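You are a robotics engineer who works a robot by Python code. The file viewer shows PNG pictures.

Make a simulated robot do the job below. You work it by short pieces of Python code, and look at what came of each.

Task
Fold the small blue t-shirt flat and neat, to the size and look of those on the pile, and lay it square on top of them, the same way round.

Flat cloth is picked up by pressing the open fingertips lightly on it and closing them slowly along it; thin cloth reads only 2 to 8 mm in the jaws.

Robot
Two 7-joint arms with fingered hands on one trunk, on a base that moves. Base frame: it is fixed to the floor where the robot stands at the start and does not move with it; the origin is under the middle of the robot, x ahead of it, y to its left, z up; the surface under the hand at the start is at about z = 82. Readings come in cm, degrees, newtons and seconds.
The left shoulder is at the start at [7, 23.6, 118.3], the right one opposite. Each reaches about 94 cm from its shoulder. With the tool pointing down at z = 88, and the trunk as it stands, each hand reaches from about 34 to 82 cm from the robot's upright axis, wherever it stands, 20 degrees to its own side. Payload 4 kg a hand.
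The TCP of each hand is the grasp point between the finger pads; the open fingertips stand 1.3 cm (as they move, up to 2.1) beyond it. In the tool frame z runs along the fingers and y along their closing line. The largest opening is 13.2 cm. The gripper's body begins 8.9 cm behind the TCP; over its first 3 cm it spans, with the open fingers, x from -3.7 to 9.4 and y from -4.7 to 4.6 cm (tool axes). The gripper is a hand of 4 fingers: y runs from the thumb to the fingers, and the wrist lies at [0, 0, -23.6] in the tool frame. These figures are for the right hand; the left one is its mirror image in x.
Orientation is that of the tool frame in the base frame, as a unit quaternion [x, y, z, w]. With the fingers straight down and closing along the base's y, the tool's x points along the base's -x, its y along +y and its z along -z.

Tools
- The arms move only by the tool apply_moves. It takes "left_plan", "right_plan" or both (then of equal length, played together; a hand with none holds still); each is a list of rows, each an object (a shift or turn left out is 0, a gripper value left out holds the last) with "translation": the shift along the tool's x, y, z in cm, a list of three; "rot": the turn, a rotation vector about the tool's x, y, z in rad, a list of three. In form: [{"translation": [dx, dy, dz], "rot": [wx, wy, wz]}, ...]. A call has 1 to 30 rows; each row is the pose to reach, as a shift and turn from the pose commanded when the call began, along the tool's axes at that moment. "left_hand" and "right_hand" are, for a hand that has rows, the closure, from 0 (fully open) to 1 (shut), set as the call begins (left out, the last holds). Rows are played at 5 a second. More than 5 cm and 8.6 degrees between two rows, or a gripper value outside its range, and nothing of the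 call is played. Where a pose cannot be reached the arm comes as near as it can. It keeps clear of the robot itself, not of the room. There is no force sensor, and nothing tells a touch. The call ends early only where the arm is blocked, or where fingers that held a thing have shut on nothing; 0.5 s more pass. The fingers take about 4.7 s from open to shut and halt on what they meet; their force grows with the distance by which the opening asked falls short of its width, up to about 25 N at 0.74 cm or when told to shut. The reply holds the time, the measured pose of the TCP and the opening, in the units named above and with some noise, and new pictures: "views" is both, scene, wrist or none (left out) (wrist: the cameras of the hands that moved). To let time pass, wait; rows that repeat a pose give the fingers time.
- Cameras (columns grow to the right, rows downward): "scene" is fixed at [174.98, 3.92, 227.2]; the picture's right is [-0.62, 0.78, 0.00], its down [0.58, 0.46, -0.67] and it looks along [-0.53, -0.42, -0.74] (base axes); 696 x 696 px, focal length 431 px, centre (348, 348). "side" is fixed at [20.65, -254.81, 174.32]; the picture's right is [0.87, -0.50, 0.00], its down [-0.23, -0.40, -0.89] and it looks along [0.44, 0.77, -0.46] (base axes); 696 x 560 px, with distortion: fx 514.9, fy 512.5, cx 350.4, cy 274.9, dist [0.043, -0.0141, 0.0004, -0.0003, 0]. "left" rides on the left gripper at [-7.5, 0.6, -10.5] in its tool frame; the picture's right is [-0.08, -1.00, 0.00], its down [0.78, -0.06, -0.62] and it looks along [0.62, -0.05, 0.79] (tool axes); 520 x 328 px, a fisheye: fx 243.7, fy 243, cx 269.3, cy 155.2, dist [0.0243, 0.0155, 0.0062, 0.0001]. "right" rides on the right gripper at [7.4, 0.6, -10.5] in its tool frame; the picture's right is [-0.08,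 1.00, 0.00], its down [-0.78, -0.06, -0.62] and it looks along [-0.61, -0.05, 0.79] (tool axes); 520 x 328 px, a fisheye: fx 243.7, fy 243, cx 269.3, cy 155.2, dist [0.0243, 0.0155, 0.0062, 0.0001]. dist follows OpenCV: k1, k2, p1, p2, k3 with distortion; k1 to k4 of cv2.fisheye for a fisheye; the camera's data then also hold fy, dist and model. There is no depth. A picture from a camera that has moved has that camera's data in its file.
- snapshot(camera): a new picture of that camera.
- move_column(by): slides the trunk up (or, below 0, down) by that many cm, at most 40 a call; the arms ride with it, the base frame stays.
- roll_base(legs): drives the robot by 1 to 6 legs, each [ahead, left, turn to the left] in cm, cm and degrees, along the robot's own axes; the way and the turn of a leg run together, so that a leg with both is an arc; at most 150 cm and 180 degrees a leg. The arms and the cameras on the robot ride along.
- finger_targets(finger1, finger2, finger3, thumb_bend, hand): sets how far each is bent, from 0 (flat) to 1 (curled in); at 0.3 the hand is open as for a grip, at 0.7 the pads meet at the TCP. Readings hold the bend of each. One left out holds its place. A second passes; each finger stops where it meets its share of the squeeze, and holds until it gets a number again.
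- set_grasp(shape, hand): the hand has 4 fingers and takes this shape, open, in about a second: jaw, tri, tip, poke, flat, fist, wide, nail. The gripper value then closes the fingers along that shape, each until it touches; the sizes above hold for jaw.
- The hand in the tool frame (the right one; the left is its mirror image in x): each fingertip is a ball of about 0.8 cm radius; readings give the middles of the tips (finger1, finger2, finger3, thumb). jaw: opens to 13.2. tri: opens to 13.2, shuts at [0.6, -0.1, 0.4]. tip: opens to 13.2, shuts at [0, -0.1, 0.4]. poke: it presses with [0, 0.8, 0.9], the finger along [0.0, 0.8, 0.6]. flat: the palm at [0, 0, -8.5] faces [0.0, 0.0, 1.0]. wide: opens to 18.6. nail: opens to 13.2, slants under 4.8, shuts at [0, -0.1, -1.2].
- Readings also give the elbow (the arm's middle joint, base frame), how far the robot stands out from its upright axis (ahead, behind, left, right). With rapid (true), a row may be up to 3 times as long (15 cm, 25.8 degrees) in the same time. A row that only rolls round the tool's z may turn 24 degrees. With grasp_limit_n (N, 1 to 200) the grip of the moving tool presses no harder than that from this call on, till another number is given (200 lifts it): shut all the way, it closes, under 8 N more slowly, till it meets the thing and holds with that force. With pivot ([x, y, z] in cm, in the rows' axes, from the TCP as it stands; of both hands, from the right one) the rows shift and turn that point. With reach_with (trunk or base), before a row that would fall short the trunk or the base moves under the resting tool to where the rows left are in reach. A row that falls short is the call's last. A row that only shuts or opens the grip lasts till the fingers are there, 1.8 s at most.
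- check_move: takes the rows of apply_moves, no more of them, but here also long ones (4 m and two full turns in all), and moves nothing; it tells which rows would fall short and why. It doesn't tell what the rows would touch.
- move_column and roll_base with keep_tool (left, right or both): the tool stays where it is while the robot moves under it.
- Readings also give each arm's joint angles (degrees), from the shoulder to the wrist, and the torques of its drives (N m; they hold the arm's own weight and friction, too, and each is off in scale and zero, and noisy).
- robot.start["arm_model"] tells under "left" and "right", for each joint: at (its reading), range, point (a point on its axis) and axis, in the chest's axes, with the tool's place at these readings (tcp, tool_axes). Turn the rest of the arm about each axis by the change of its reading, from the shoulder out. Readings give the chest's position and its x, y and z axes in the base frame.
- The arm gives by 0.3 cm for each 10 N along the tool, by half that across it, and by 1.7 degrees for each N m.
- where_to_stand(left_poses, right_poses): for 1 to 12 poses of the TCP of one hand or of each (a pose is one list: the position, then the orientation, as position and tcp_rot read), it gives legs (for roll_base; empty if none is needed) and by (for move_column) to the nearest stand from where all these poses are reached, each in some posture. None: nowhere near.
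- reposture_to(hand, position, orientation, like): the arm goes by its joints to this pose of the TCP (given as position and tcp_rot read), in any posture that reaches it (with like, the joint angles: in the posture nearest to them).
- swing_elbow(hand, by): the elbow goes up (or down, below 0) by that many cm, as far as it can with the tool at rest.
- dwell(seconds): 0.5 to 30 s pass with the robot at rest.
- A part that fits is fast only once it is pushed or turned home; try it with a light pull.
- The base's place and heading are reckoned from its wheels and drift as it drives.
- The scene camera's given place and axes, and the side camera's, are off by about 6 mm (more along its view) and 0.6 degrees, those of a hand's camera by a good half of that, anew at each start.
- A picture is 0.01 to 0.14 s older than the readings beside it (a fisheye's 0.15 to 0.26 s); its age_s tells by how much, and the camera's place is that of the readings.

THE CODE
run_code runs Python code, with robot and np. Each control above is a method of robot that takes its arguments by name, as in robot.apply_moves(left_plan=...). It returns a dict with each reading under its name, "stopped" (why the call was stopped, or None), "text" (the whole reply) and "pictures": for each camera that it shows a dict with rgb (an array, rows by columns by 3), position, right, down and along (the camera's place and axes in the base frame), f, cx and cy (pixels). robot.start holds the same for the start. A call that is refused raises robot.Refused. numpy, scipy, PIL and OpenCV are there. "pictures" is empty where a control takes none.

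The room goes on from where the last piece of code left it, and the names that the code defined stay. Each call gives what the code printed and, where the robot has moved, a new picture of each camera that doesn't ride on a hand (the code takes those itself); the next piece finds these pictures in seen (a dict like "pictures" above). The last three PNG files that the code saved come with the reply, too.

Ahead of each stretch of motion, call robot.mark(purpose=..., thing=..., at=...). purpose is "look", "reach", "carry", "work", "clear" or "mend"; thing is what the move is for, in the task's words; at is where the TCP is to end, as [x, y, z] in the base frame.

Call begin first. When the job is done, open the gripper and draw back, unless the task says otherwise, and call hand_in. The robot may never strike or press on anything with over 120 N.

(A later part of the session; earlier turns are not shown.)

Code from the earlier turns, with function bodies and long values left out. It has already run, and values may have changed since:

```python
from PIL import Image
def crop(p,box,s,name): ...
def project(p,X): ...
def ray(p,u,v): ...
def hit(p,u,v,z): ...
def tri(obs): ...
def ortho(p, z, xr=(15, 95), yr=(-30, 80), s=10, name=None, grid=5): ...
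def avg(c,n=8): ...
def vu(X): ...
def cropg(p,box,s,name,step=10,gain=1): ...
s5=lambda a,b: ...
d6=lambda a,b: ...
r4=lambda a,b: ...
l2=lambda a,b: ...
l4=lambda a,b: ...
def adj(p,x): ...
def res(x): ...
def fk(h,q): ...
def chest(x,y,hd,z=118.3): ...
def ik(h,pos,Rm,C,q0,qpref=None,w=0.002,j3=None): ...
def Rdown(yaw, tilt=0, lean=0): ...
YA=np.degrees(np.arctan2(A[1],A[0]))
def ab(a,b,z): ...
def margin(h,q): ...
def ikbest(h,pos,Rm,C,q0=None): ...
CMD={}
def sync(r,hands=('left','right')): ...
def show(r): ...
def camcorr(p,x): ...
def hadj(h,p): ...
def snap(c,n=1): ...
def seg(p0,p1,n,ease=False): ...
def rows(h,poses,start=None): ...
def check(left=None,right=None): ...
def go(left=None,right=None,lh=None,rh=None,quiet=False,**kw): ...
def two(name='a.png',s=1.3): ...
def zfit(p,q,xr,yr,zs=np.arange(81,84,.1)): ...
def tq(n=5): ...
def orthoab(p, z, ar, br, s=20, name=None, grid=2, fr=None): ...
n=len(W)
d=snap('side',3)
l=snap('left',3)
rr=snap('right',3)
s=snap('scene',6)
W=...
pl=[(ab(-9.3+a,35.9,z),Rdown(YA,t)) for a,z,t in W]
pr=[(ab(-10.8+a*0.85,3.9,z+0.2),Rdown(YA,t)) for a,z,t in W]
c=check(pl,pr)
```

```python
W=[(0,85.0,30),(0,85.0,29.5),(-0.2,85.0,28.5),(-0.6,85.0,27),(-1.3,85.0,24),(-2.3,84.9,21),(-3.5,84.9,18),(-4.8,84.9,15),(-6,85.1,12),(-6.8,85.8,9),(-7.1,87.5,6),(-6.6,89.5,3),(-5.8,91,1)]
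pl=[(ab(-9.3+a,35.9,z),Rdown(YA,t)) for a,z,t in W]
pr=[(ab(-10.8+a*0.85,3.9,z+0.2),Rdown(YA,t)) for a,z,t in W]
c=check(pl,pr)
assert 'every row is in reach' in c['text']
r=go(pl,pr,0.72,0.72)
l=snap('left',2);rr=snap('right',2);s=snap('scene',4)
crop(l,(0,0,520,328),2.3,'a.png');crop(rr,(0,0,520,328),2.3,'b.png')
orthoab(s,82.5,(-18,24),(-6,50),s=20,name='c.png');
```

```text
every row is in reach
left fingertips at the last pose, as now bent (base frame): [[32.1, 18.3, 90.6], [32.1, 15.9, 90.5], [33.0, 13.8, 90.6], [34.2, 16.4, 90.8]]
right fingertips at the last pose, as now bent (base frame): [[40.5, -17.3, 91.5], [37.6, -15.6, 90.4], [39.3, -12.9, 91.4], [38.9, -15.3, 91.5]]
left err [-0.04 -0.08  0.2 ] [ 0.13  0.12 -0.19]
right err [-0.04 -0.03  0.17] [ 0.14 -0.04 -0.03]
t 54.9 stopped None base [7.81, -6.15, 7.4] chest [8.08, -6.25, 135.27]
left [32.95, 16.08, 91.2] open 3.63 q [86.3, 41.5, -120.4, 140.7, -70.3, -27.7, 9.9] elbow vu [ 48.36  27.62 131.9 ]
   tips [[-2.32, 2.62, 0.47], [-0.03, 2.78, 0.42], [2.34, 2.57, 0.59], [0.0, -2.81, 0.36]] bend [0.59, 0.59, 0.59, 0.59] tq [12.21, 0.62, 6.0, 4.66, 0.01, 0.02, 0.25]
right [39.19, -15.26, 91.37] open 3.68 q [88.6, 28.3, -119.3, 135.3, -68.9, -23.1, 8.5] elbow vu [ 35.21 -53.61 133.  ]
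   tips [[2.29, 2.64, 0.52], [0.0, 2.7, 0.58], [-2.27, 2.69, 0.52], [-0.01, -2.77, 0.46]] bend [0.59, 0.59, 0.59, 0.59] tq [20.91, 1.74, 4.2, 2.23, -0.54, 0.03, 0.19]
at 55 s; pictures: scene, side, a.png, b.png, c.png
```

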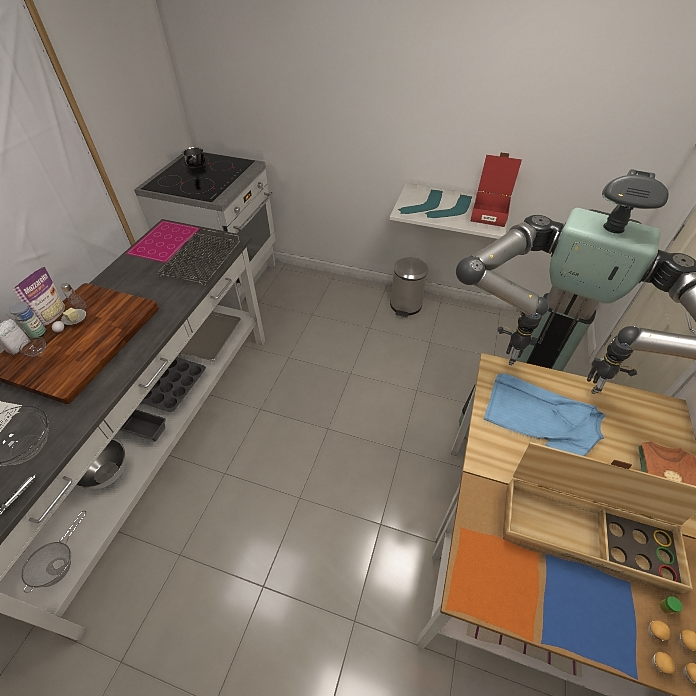

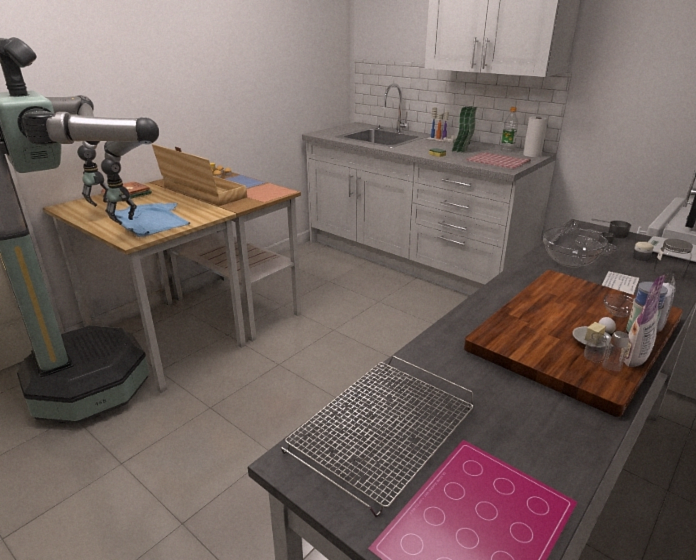

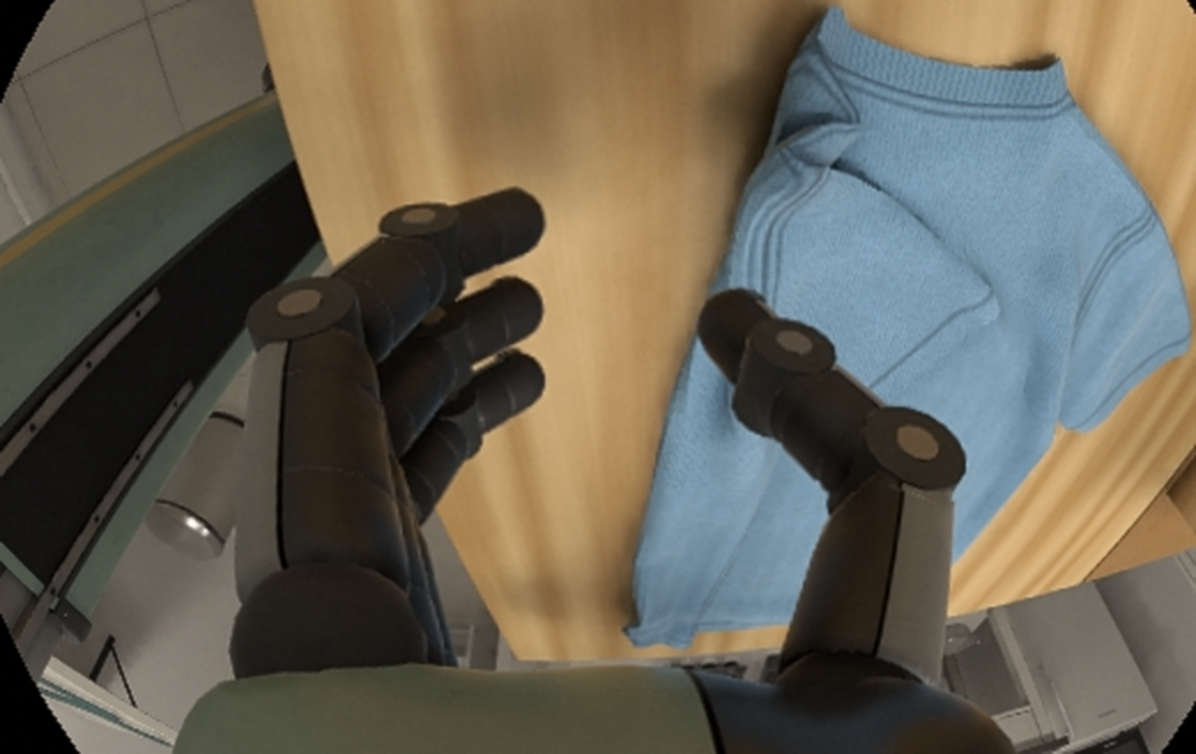

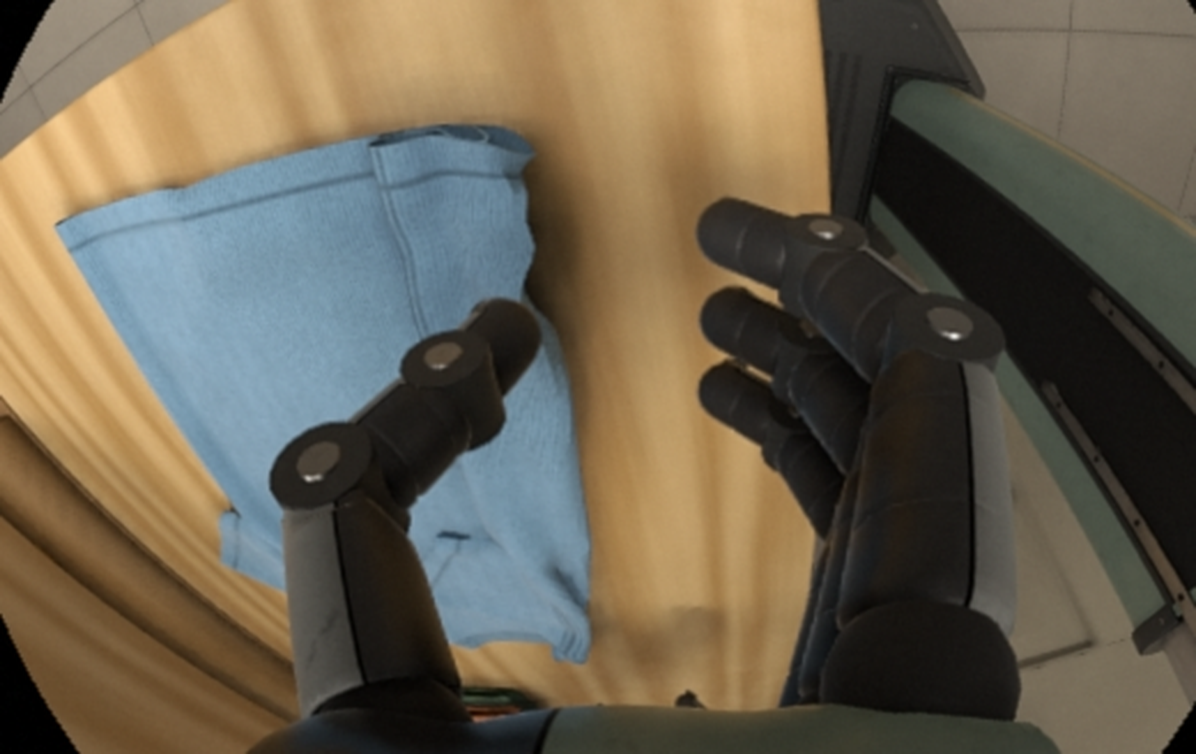

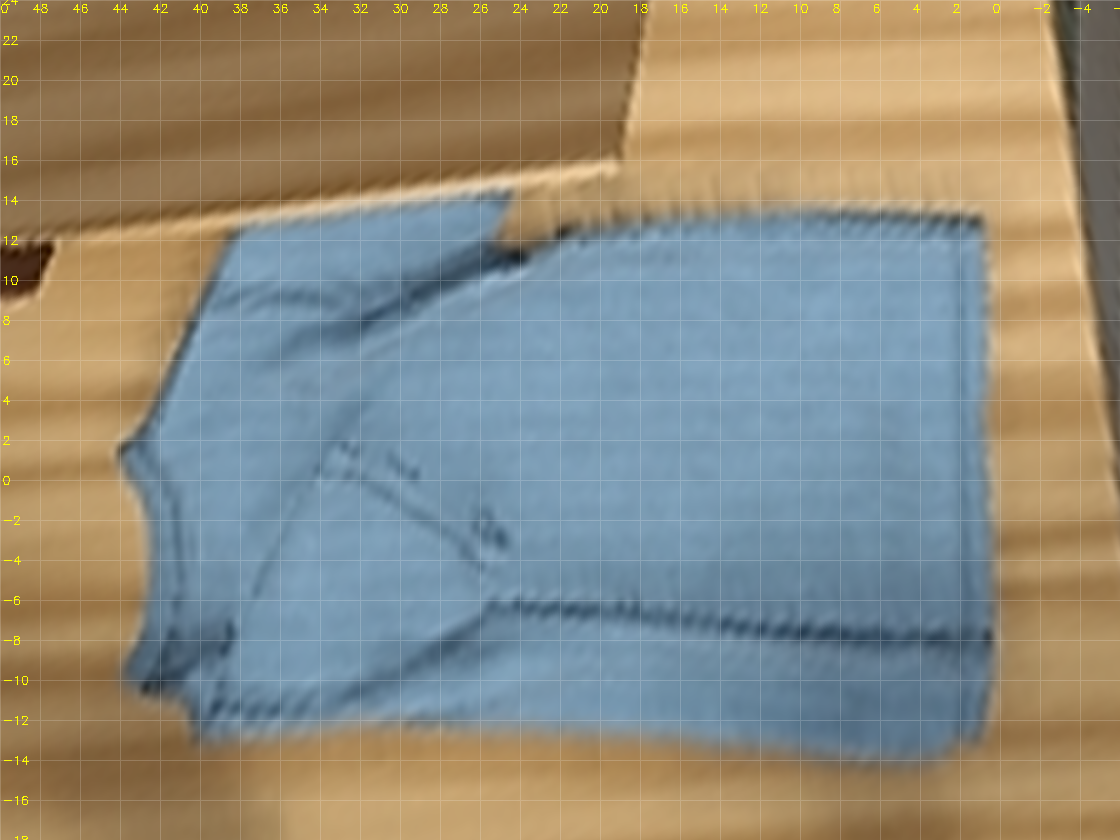

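```python
l=snap('left',4);rr=snap('right',4);d=snap('side',10)
a=orthoab(l,82.7,(-18,26),(20,50),s=20);b=orthoab(rr,82.7,(-18,26),(-6,24),s=20);Image.fromarray(np.hstack([a,b])).save('a.png')
crop(l,(300,0,440,120),8,'b.png')
cropg(d,(90,185,200,245),10,'c.png')
```

```text
at 55 s; pictures: a.png, b.png, c.png
```

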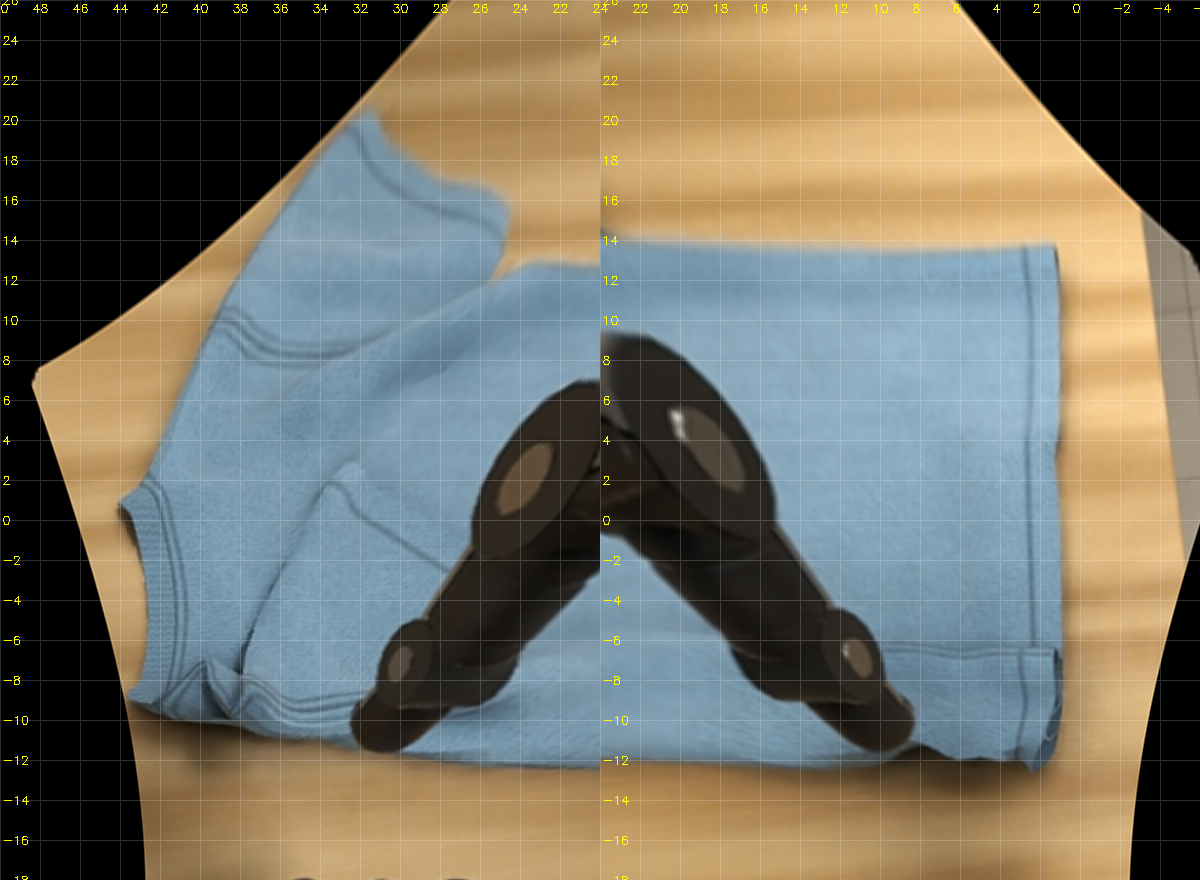

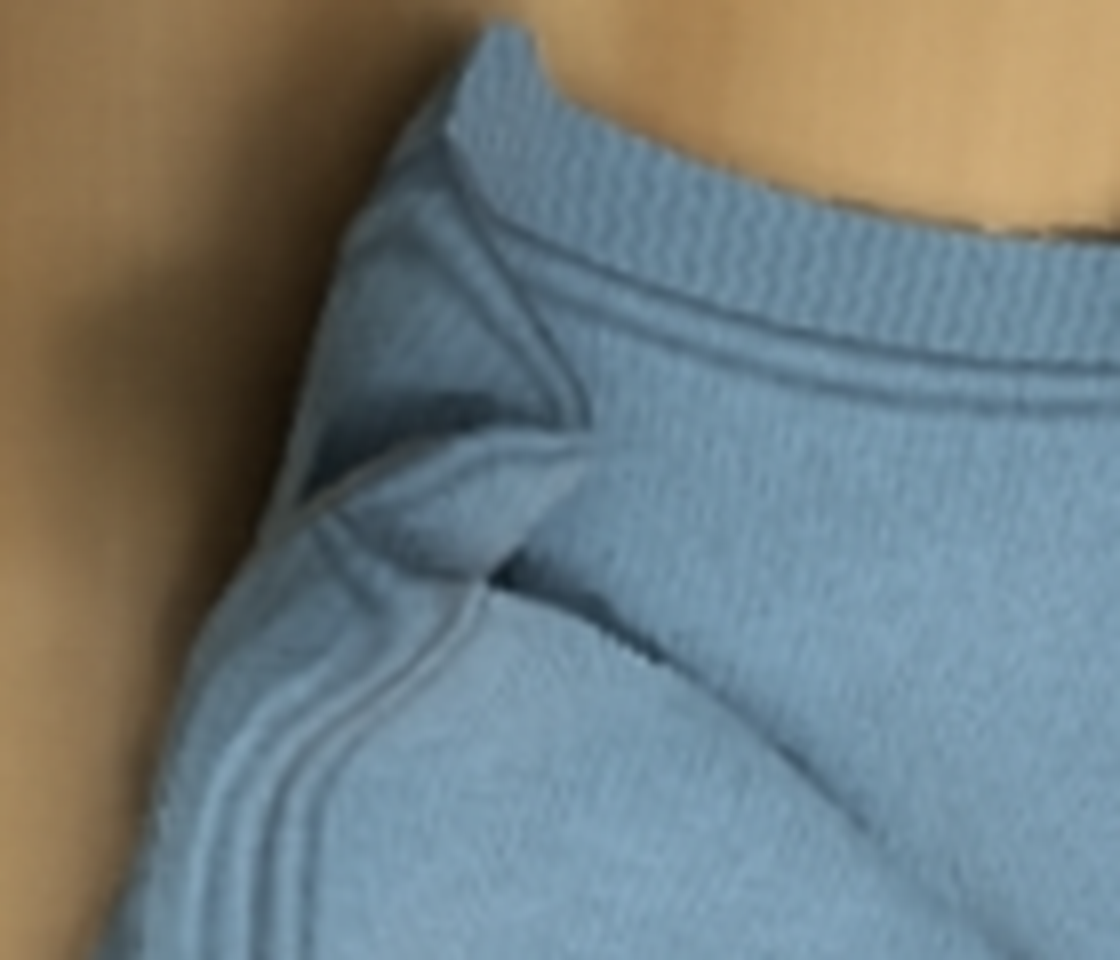

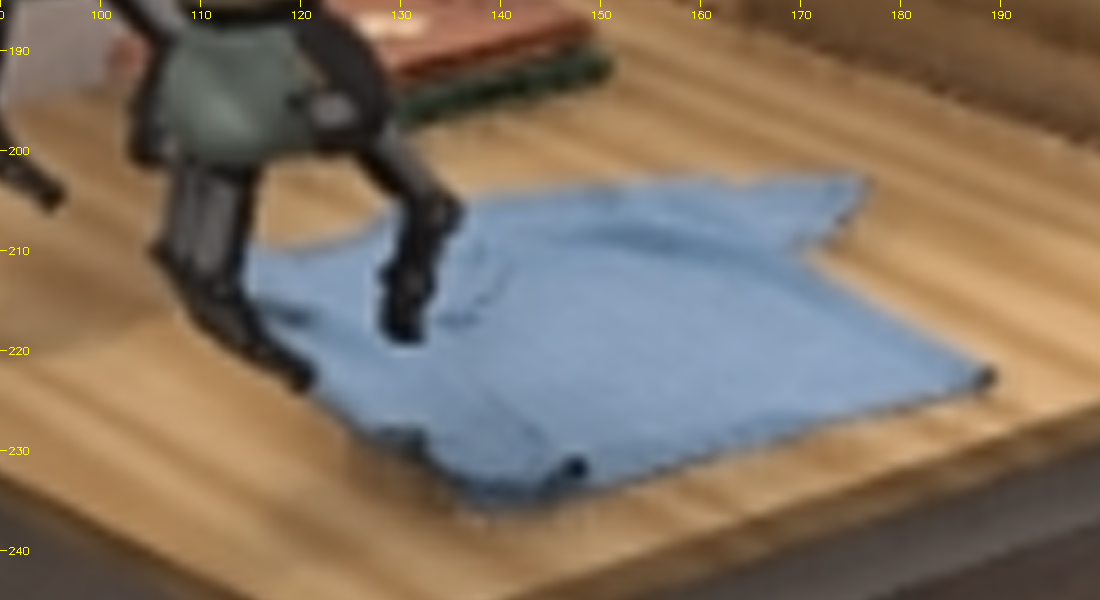

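```python
robot.mark(purpose='work',thing='small blue t-shirt',at=[round(v,1) for v in ab(-16.3,40.3,84.4)])
W=[(-14,36.8,90.8),(-12,38,90),(-10.2,39,88.7),(-9.2,39.5,87.2),(-8.8,39.7,85.8),(-8.8,39.7,84.8),(-9.2,39.7,84.35),(-10.3,39.8,84.3),(-11.7,39.9,84.35),(-13.1,40,84.45),(-14.4,40.1,84.5),(-15.5,40.2,84.45),(-16.3,40.3,84.3)]
pl=[(ab(a,b,z),Rdown(YA,0)) for a,b,z in W]
c=check(pl)
assert 'every row is in reach' in c['text']
r=go(pl,None,0.43)
l=snap('left',2);s=snap('scene',4)
crop(l,(0,0,520,328),2.3,'a.png')
orthoab(l,82.7,(-18,26),(20,50),s=20,name='b.png');
```

```text
every row is in reach
left fingertips at the last pose, as now bent (base frame): [[27.8, 21.8, 83.9], [28.2, 19.6, 83.9], [28.7, 17.4, 83.8], [33.5, 20.8, 84.0]]
left err [-0.11 -0.02  0.18] [ 0.11 -0.23 -0.03]
t 57.9 stopped None base [7.81, -6.15, 7.4] chest [8.06, -6.23, 135.36]
left [30.77, 20.18, 84.48] open 7.5 q [76.6, 51.6, -125.1, 133.1, -58.8, -36.4, -11.3] elbow vu [ 44.33  33.32 128.1 ]
   tips [[-2.24, 4.49, 0.43], [-0.01, 4.52, 0.5], [2.28, 4.53, 0.63], [-0.01, -4.68, 0.42]] bend [0.47, 0.47, 0.47, 0.48] tq [10.91, 2.3, 5.49, 5.48, 0.05, 0.08, 0.18]
right [39.19, -15.28, 91.38] open 3.68 q [88.5, 28.4, -119.4, 135.2, -68.9, -23.2, 8.3] elbow vu [ 35.1  -53.58 132.99]
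   tips [[2.29, 2.64, 0.52], [0.0, 2.7, 0.58], [-2.27, 2.69, 0.52], [-0.01, -2.77, 0.46]] bend [0.59, 0.59, 0.59, 0.59] tq [20.53, 1.59, 4.38, 1.91, -0.34, -0.01, 0.07]
at 58 s; pictures: scene, side, a.png, b.png
```

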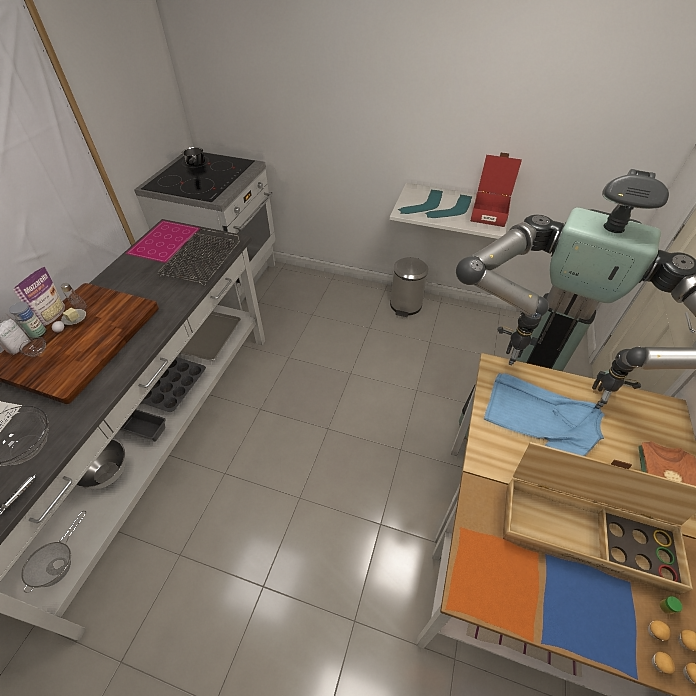

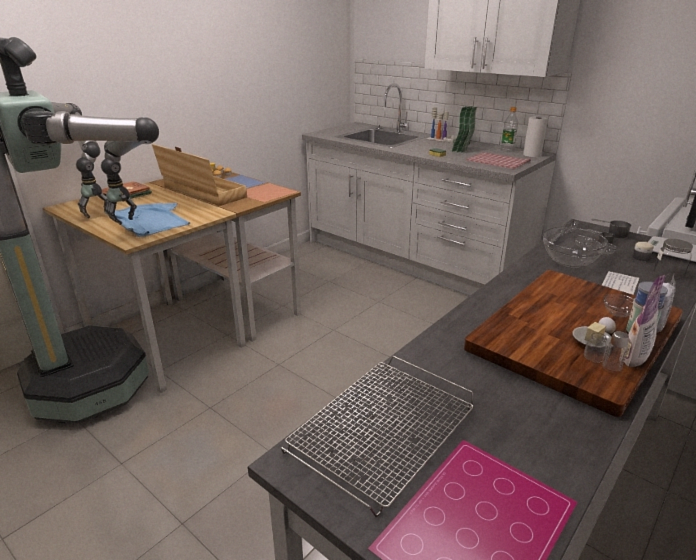

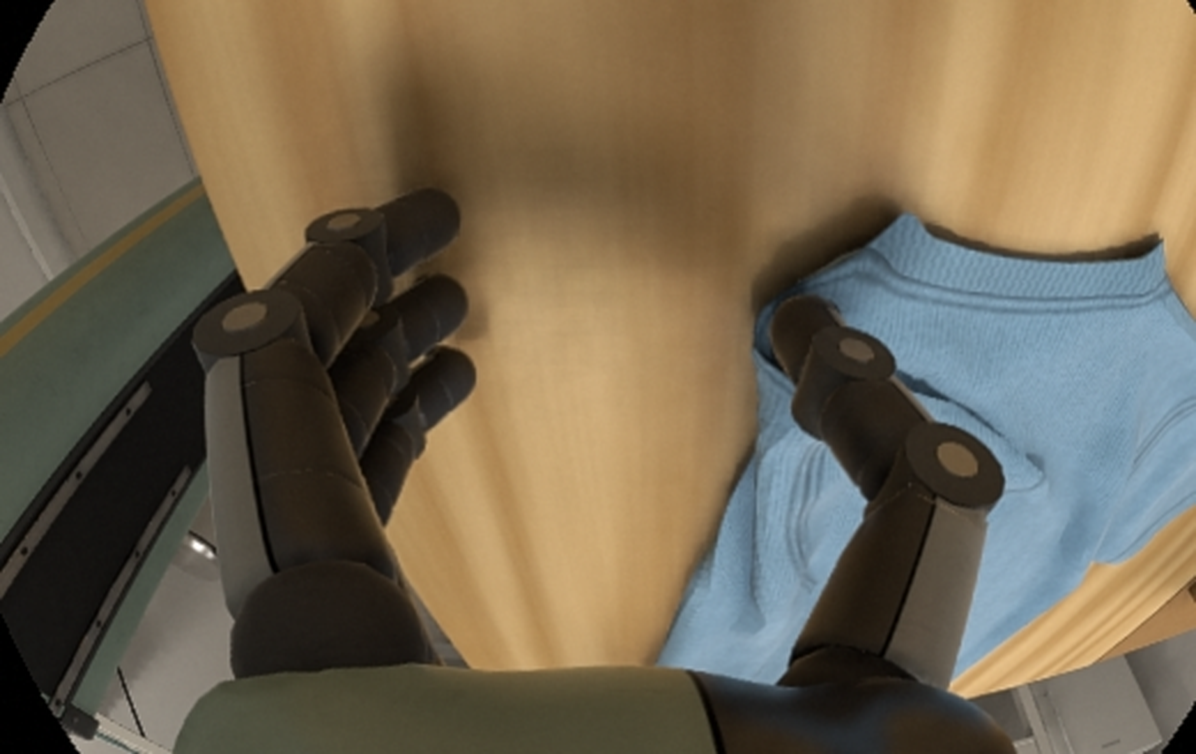

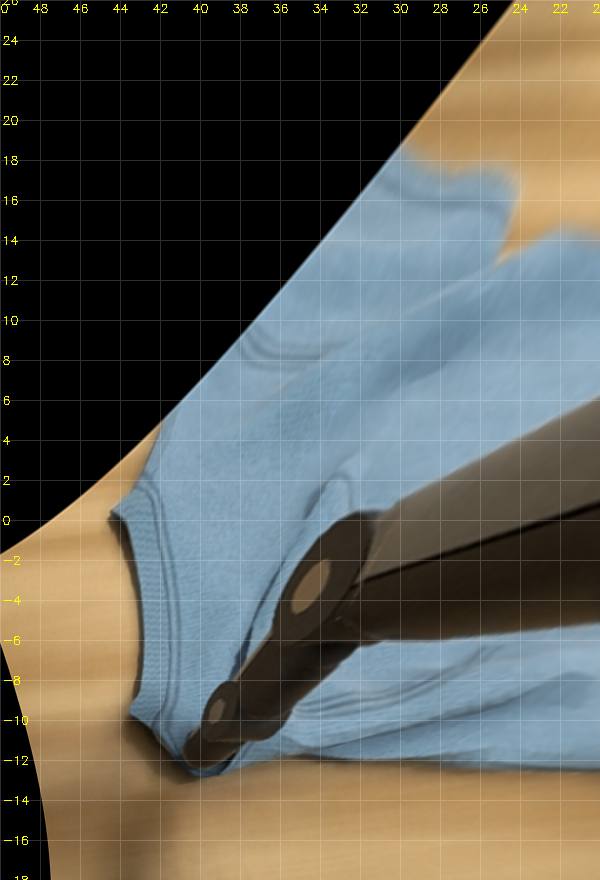

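```python
W=[(-16.4,40.3,83.9,-1),(-16.4,40.3,83.6,-2),(-16.4,40.3,83.5,-2),(-16.4,40.3,84.5,-1),(-16.2,40.2,86.5,0),(-15,39.8,88.8,0),(-12.5,39,90.8,0),(-9,38,92,0),(-6,37.3,92.5,0)]
pl=[(ab(a,b,z),Rdown(YA,t)) for a,b,z,t in W]
c=check(pl)
assert 'every row is in reach' in c['text']
r=go(pl,None)
l=snap('left',3);s=snap('scene',4)
crop(l,(0,0,520,328),2.3,'a.png')
a=orthoab(l,82.7,(-18,26),(20,50),s=20);b=orthoab(s,82.7,(-18,26),(20,50),s=20);Image.fromarray(np.hstack([a,b])).save('b.png')
```

```text
every row is in reach
left fingertips at the last pose, as now bent (base frame): [[36.6, 20.7, 92.1], [37.1, 18.5, 92.1], [37.6, 16.2, 92.0], [46.1, 20.4, 92.2]]
left err [-0.09 -0.07  0.21] [ 0.    0.   -0.03]
t 60.3 stopped None base [7.81, -6.15, 7.4] chest [8.08, -6.24, 135.36]
left [41.49, 19.41, 92.71] open 7.52 q [89.5, 47.4, -114.1, 128.3, -70.5, -15.3, -6.9] elbow vu [ 46.89  30.69 133.9 ]
   tips [[-2.24, 4.49, 0.43], [-0.01, 4.52, 0.5], [2.28, 4.53, 0.63], [-0.01, -4.68, 0.42]] bend [0.47, 0.47, 0.47, 0.48] tq [13.21, 0.8, 7.39, 3.3, 0.17, -0.12, 0.2]
right [39.16, -15.3, 91.39] open 3.68 q [88.5, 28.3, -119.4, 135.3, -68.9, -23.3, 8.5] elbow vu [ 35.2  -53.61 132.99]
   tips [[2.29, 2.64, 0.52], [0.0, 2.7, 0.58], [-2.27, 2.69, 0.52], [-0.01, -2.77, 0.46]] bend [0.59, 0.59, 0.59, 0.59] tq [20.17, 0.74, 4.15, 1.87, -0.38, 0.02, 0.07]
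at 60 s; pictures: scene, side, a.png, b.png
```

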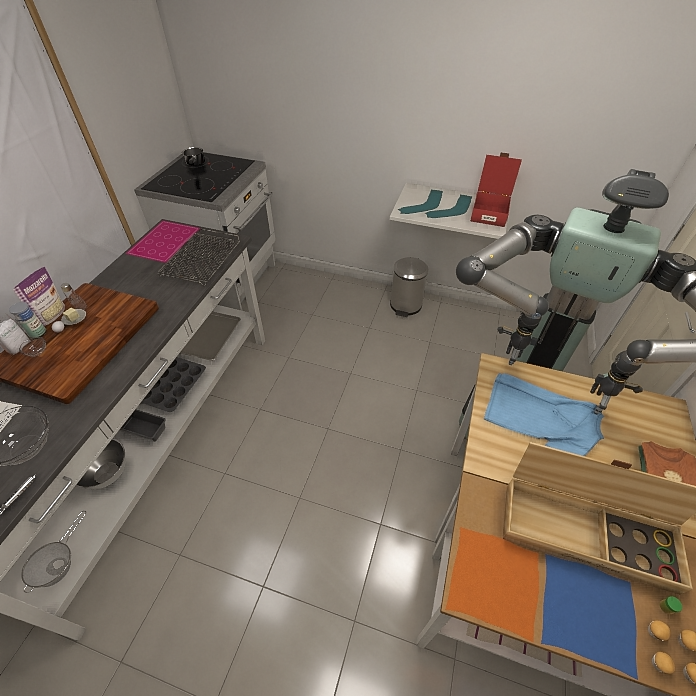

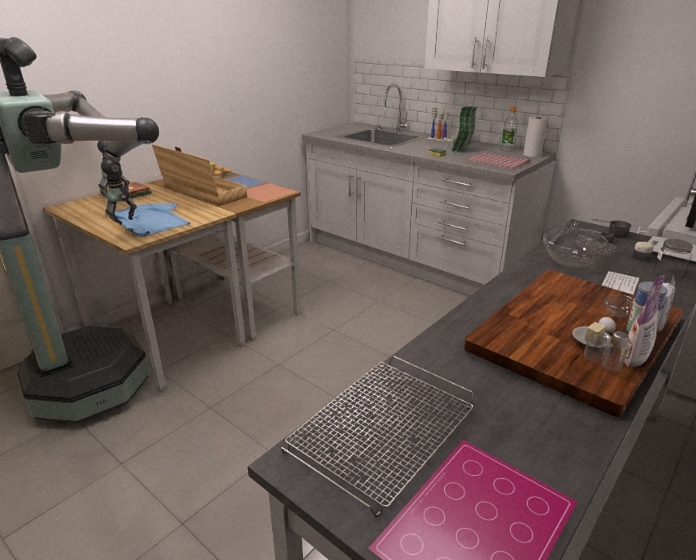

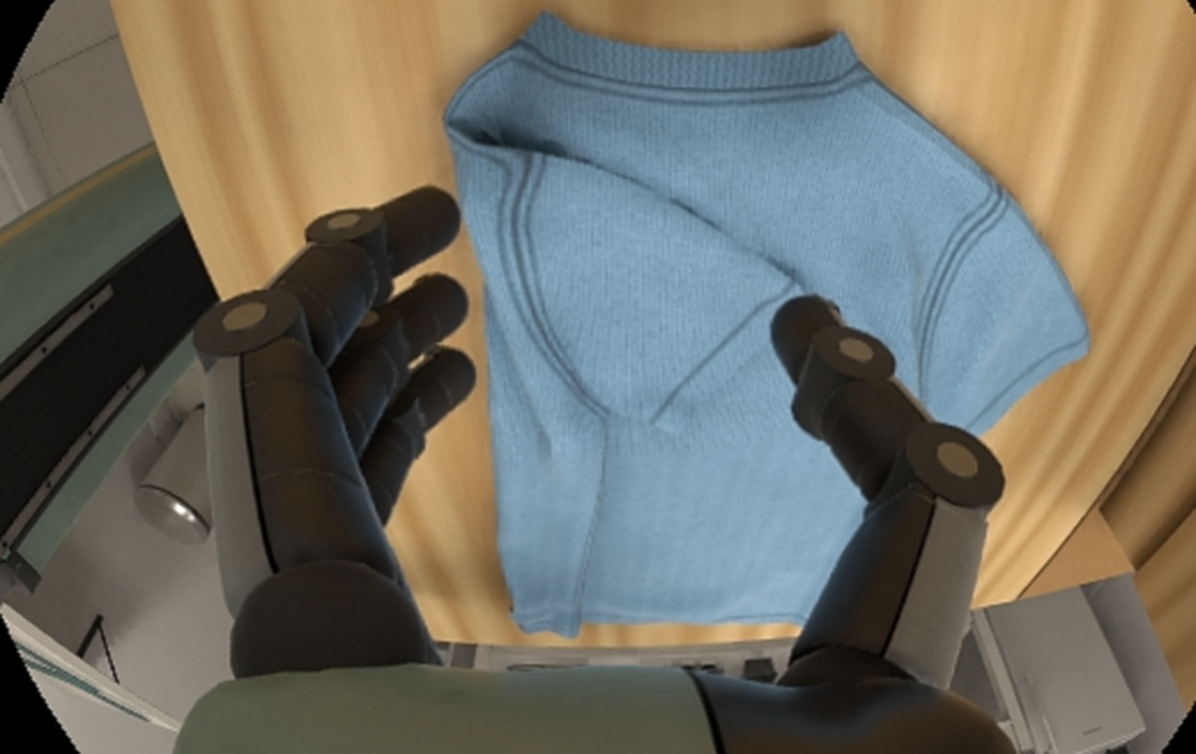

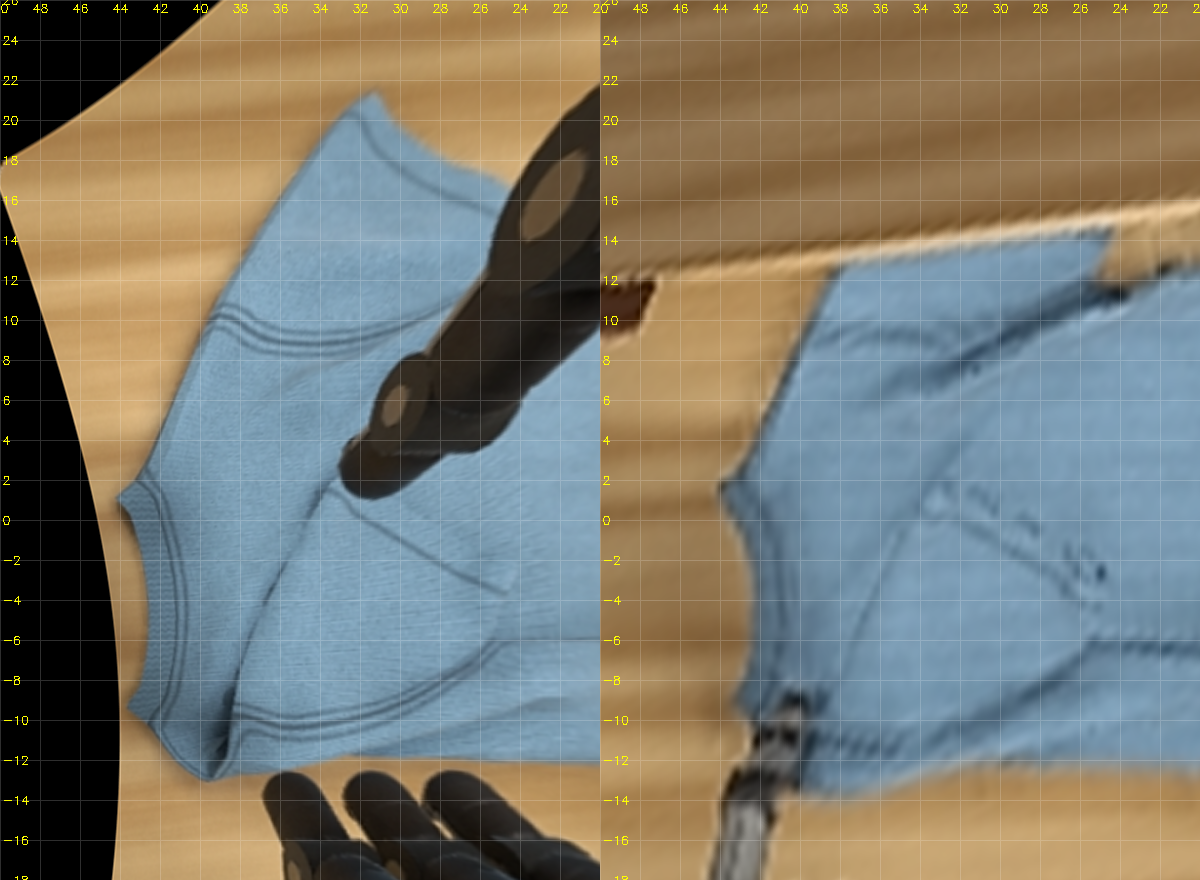

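```python
robot.mark(purpose='reach',thing='small blue t-shirt',at=[round(v,1) for v in ab(17.8,31.8,83.5)])
R0_=Rdown(YA,0)
ml=(ab(8,34.3,91.5),R0_); mr=(ab(1,3.7,91),R0_)
pl=seg(CMD['left'],ml,5)+seg(ml,(ab(16,32.2,88.5),R0_),3)+[(ab(17.4,31.9,87.3),R0_),(ab(17.8,31.8,86.5),R0_)]
pr=seg(CMD['right'],mr,5)+seg(mr,(ab(9.8,3.5,88.3),R0_),3)+[(ab(11.3,3.4,87.2),R0_),(ab(11.7,3.4,86.5),R0_)]
c=check(pl,pr)
assert 'every row is in reach' in c['text']
r=go(pl,pr,0.69,0.72)
l=snap('left',3);rr=snap('right',3)
crop(l,(0,0,520,328),2.3,'a.png');crop(rr,(0,0,520,328),2.3,'b.png')
a=orthoab(l,82.5,(-16,26),(20,50),s=20);b=orthoab(rr,82.5,(-16,26),(-6,24),s=20);Image.fromarray(np.hstack([a,b])).save('c.png')
```

```text
every row is in reach
left fingertips at the last pose, as now bent (base frame): [[61.0, 20.4, 86.2], [61.5, 18.2, 86.1], [62.0, 15.9, 86.0], [70.5, 20.1, 86.3]]
right fingertips at the last pose, as now bent (base frame): [[64.0, -12.7, 86.2], [63.4, -10.5, 86.2], [62.9, -8.2, 86.2], [68.8, -9.3, 86.3]]
left err [-0.07 -0.07  0.13] [-0.02  0.16 -0.03]
right err [-0.03 -0.02  0.17] [ 0.32  0.03 -0.03]
t 62.8 stopped None base [7.81, -6.15, 7.4] chest [8.32, -6.28, 135.25]
left [65.94, 19.13, 86.63] open 4.12 q [84.2, 20.5, -114.4, 66.4, -63.3, 5.1, -36.8] elbow vu [ 51.45  15.26 130.59]
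   tips [[-2.29, 2.77, 0.66], [-0.02, 2.92, 0.51], [2.27, 2.86, 0.52], [-0.06, -2.98, 0.29]] bend [0.58, 0.57, 0.58, 0.57] tq [21.76, 0.87, 7.91, 0.35, 0.16, -0.12, 0.24]
right [66.1, -9.87, 86.67] open 3.68 q [86.5, 16.1, -118.0, 75.2, -60.7, 3.7, -33.9] elbow vu [ 38.78 -47.13 131.69]
   tips [[2.29, 2.64, 0.52], [0.0, 2.7, 0.58], [-2.27, 2.69, 0.52], [-0.01, -2.77, 0.46]] bend [0.59, 0.59, 0.59, 0.59] tq [29.96, 0.97, 5.3, -1.47, -0.34, -0.02, 0.06]
at 63 s; pictures: scene, side, a.png, b.png, c.png
```

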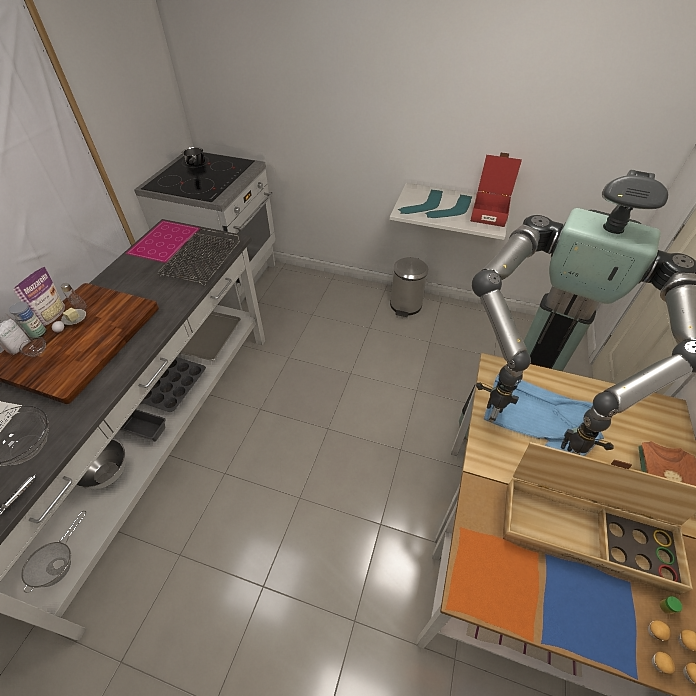

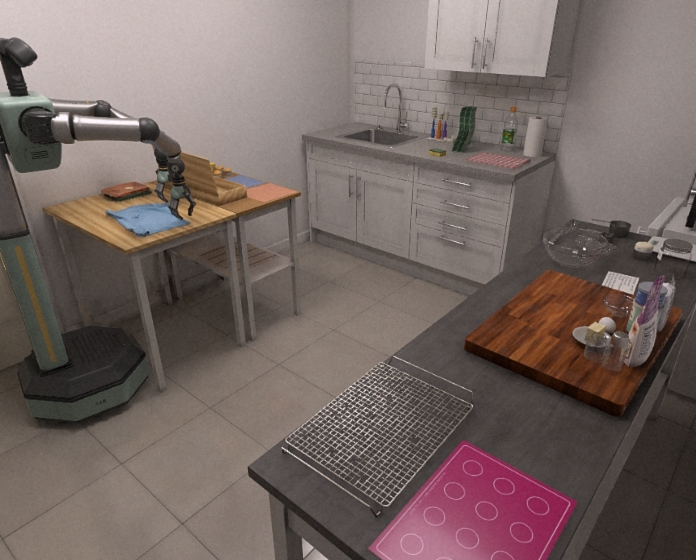

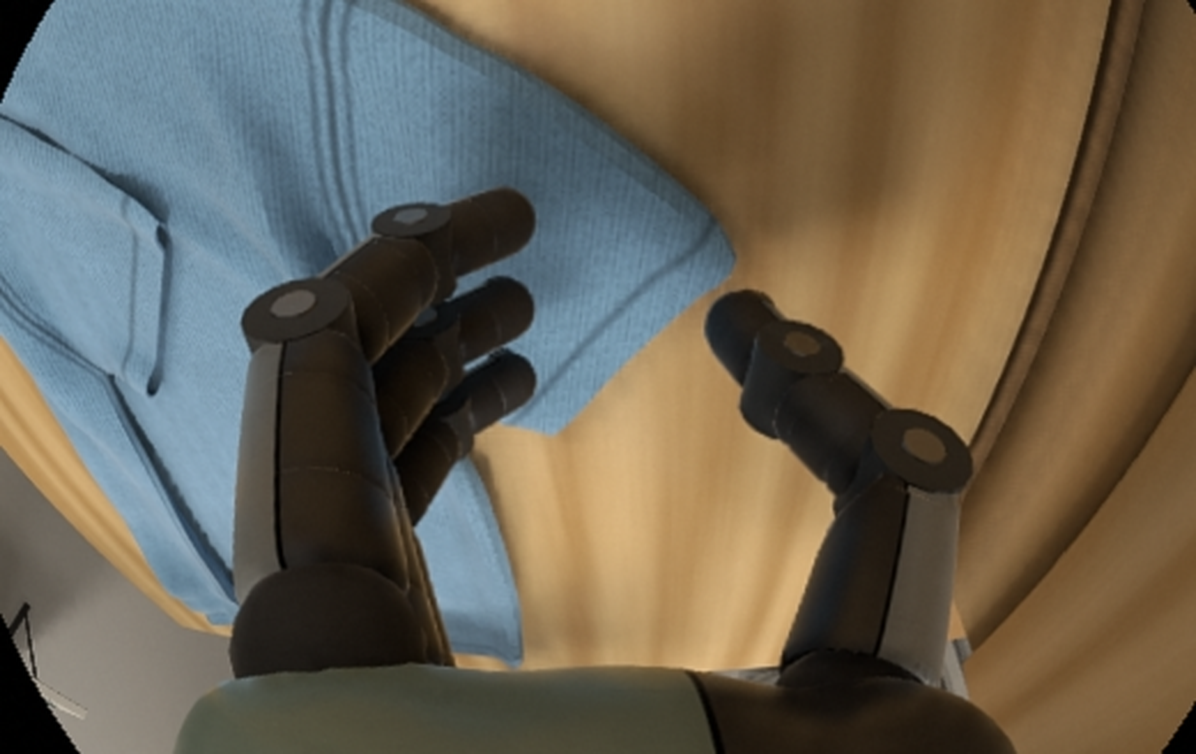

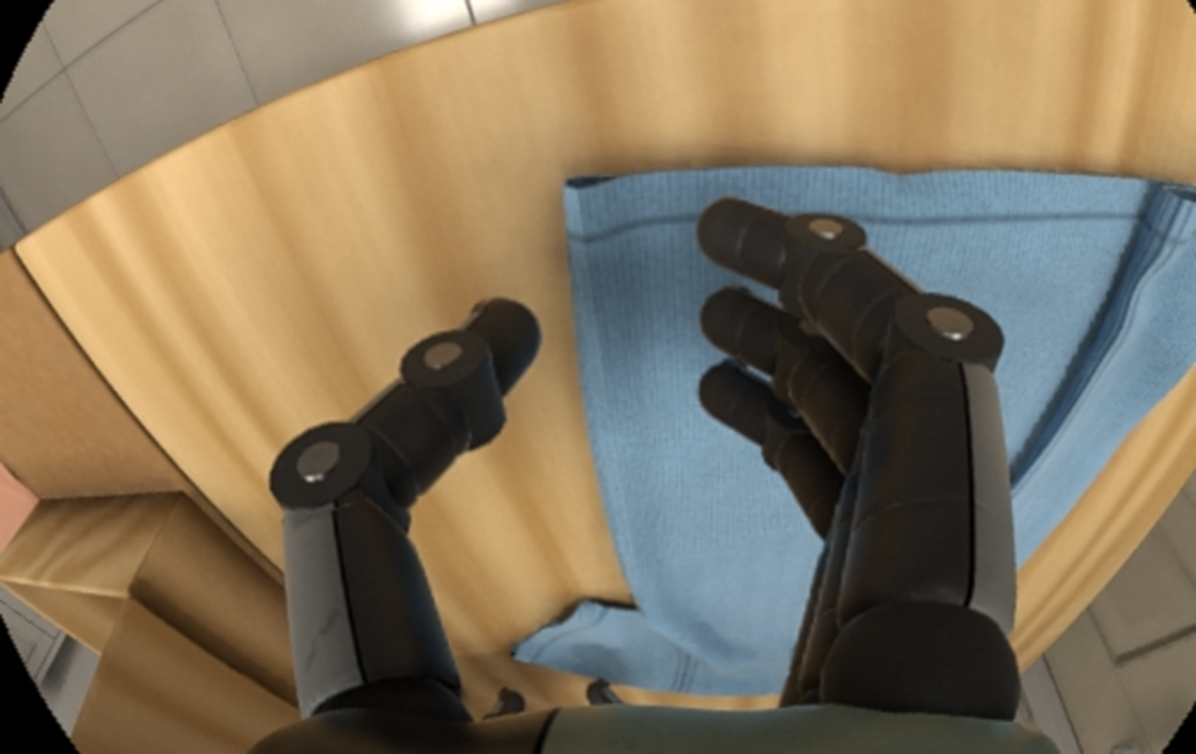

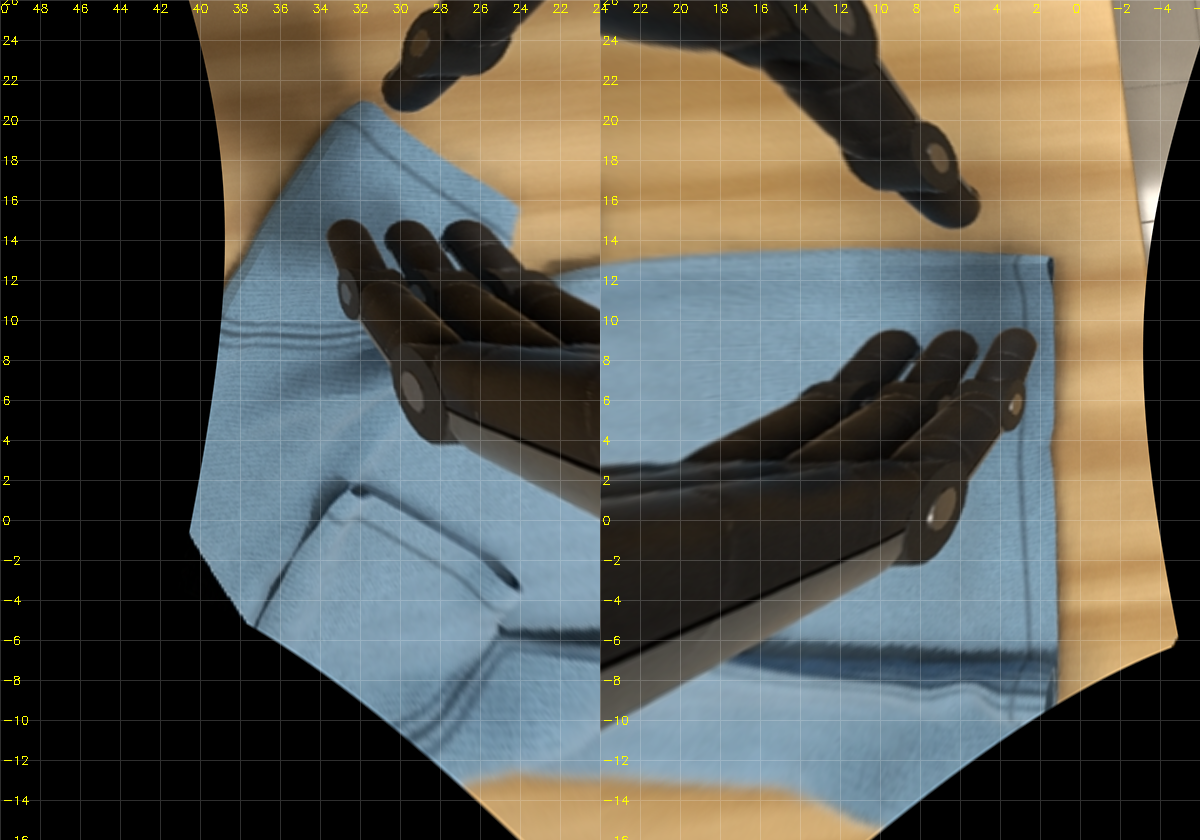

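```python
zs=[85.3,84.3,83.7,83.3]
r=go([(ab(a,31.8,z),R0_) for a,z in zip([17.6,17.5,17.5,17.5],zs)],[(ab(11.6,3.6,z),R0_) for z in zs],quiet=True)
zs=np.linspace(83.25,83.1,7)
r=go([(ab(17.5,31.8,z),R0_) for z in zs],[(ab(11.6,3.6,z),R0_) for z in zs],1.0,1.0,grasp_limit_n=7)
l=snap('left',2);rr=snap('right',2)
crop(l,(0,0,520,328),2.3,'a.png');crop(rr,(0,0,520,328),2.3,'b.png')
```

```text
left err [-0.06 -0.13  0.36] [-0.02  0.16 -0.03]
right err [ 0.01 -0.04  0.39] [ 0.32  0.03 -0.03]
left err [ 0.04 -0.15  0.66] [ 0.02 -0.16 -0.03]
right err [0.02 0.   0.55] [ 0.5  -0.11 -0.03]
t 67.9 stopped None base [7.81, -6.15, 7.4] chest [8.1, -6.3, 135.28]
left [65.76, 18.99, 83.76] open 0.0 q [81.0, 18.8, -115.3, 62.6, -60.7, 4.5, -38.2] elbow vu [ 51.12  14.29 128.69]
   tips [[-2.32, -0.37, 0.29], [0.06, 0.84, 0.59], [2.28, 0.12, 0.42], [0.04, -0.91, 0.4]] bend [0.75, 0.69, 0.73, 0.7] tq [15.93, -0.42, 5.3, 0.92, 0.16, 0.24, 0.2]
right [66.01, -9.67, 83.65] open 0.0 q [83.1, 14.4, -119.0, 70.9, -58.2, 3.1, -35.6] elbow vu [ 38.89 -46.   129.6 ]
   tips [[2.32, 0.26, 0.38], [0.08, 0.89, 0.48], [-2.29, 0.26, 0.47], [-0.05, -0.94, 0.45]] bend [0.72, 0.69, 0.72, 0.7] tq [24.42, 1.01, 3.13, -1.22, -0.45, 0.11, 0.11]
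at 68 s; pictures: scene, side, a.png, b.png
```

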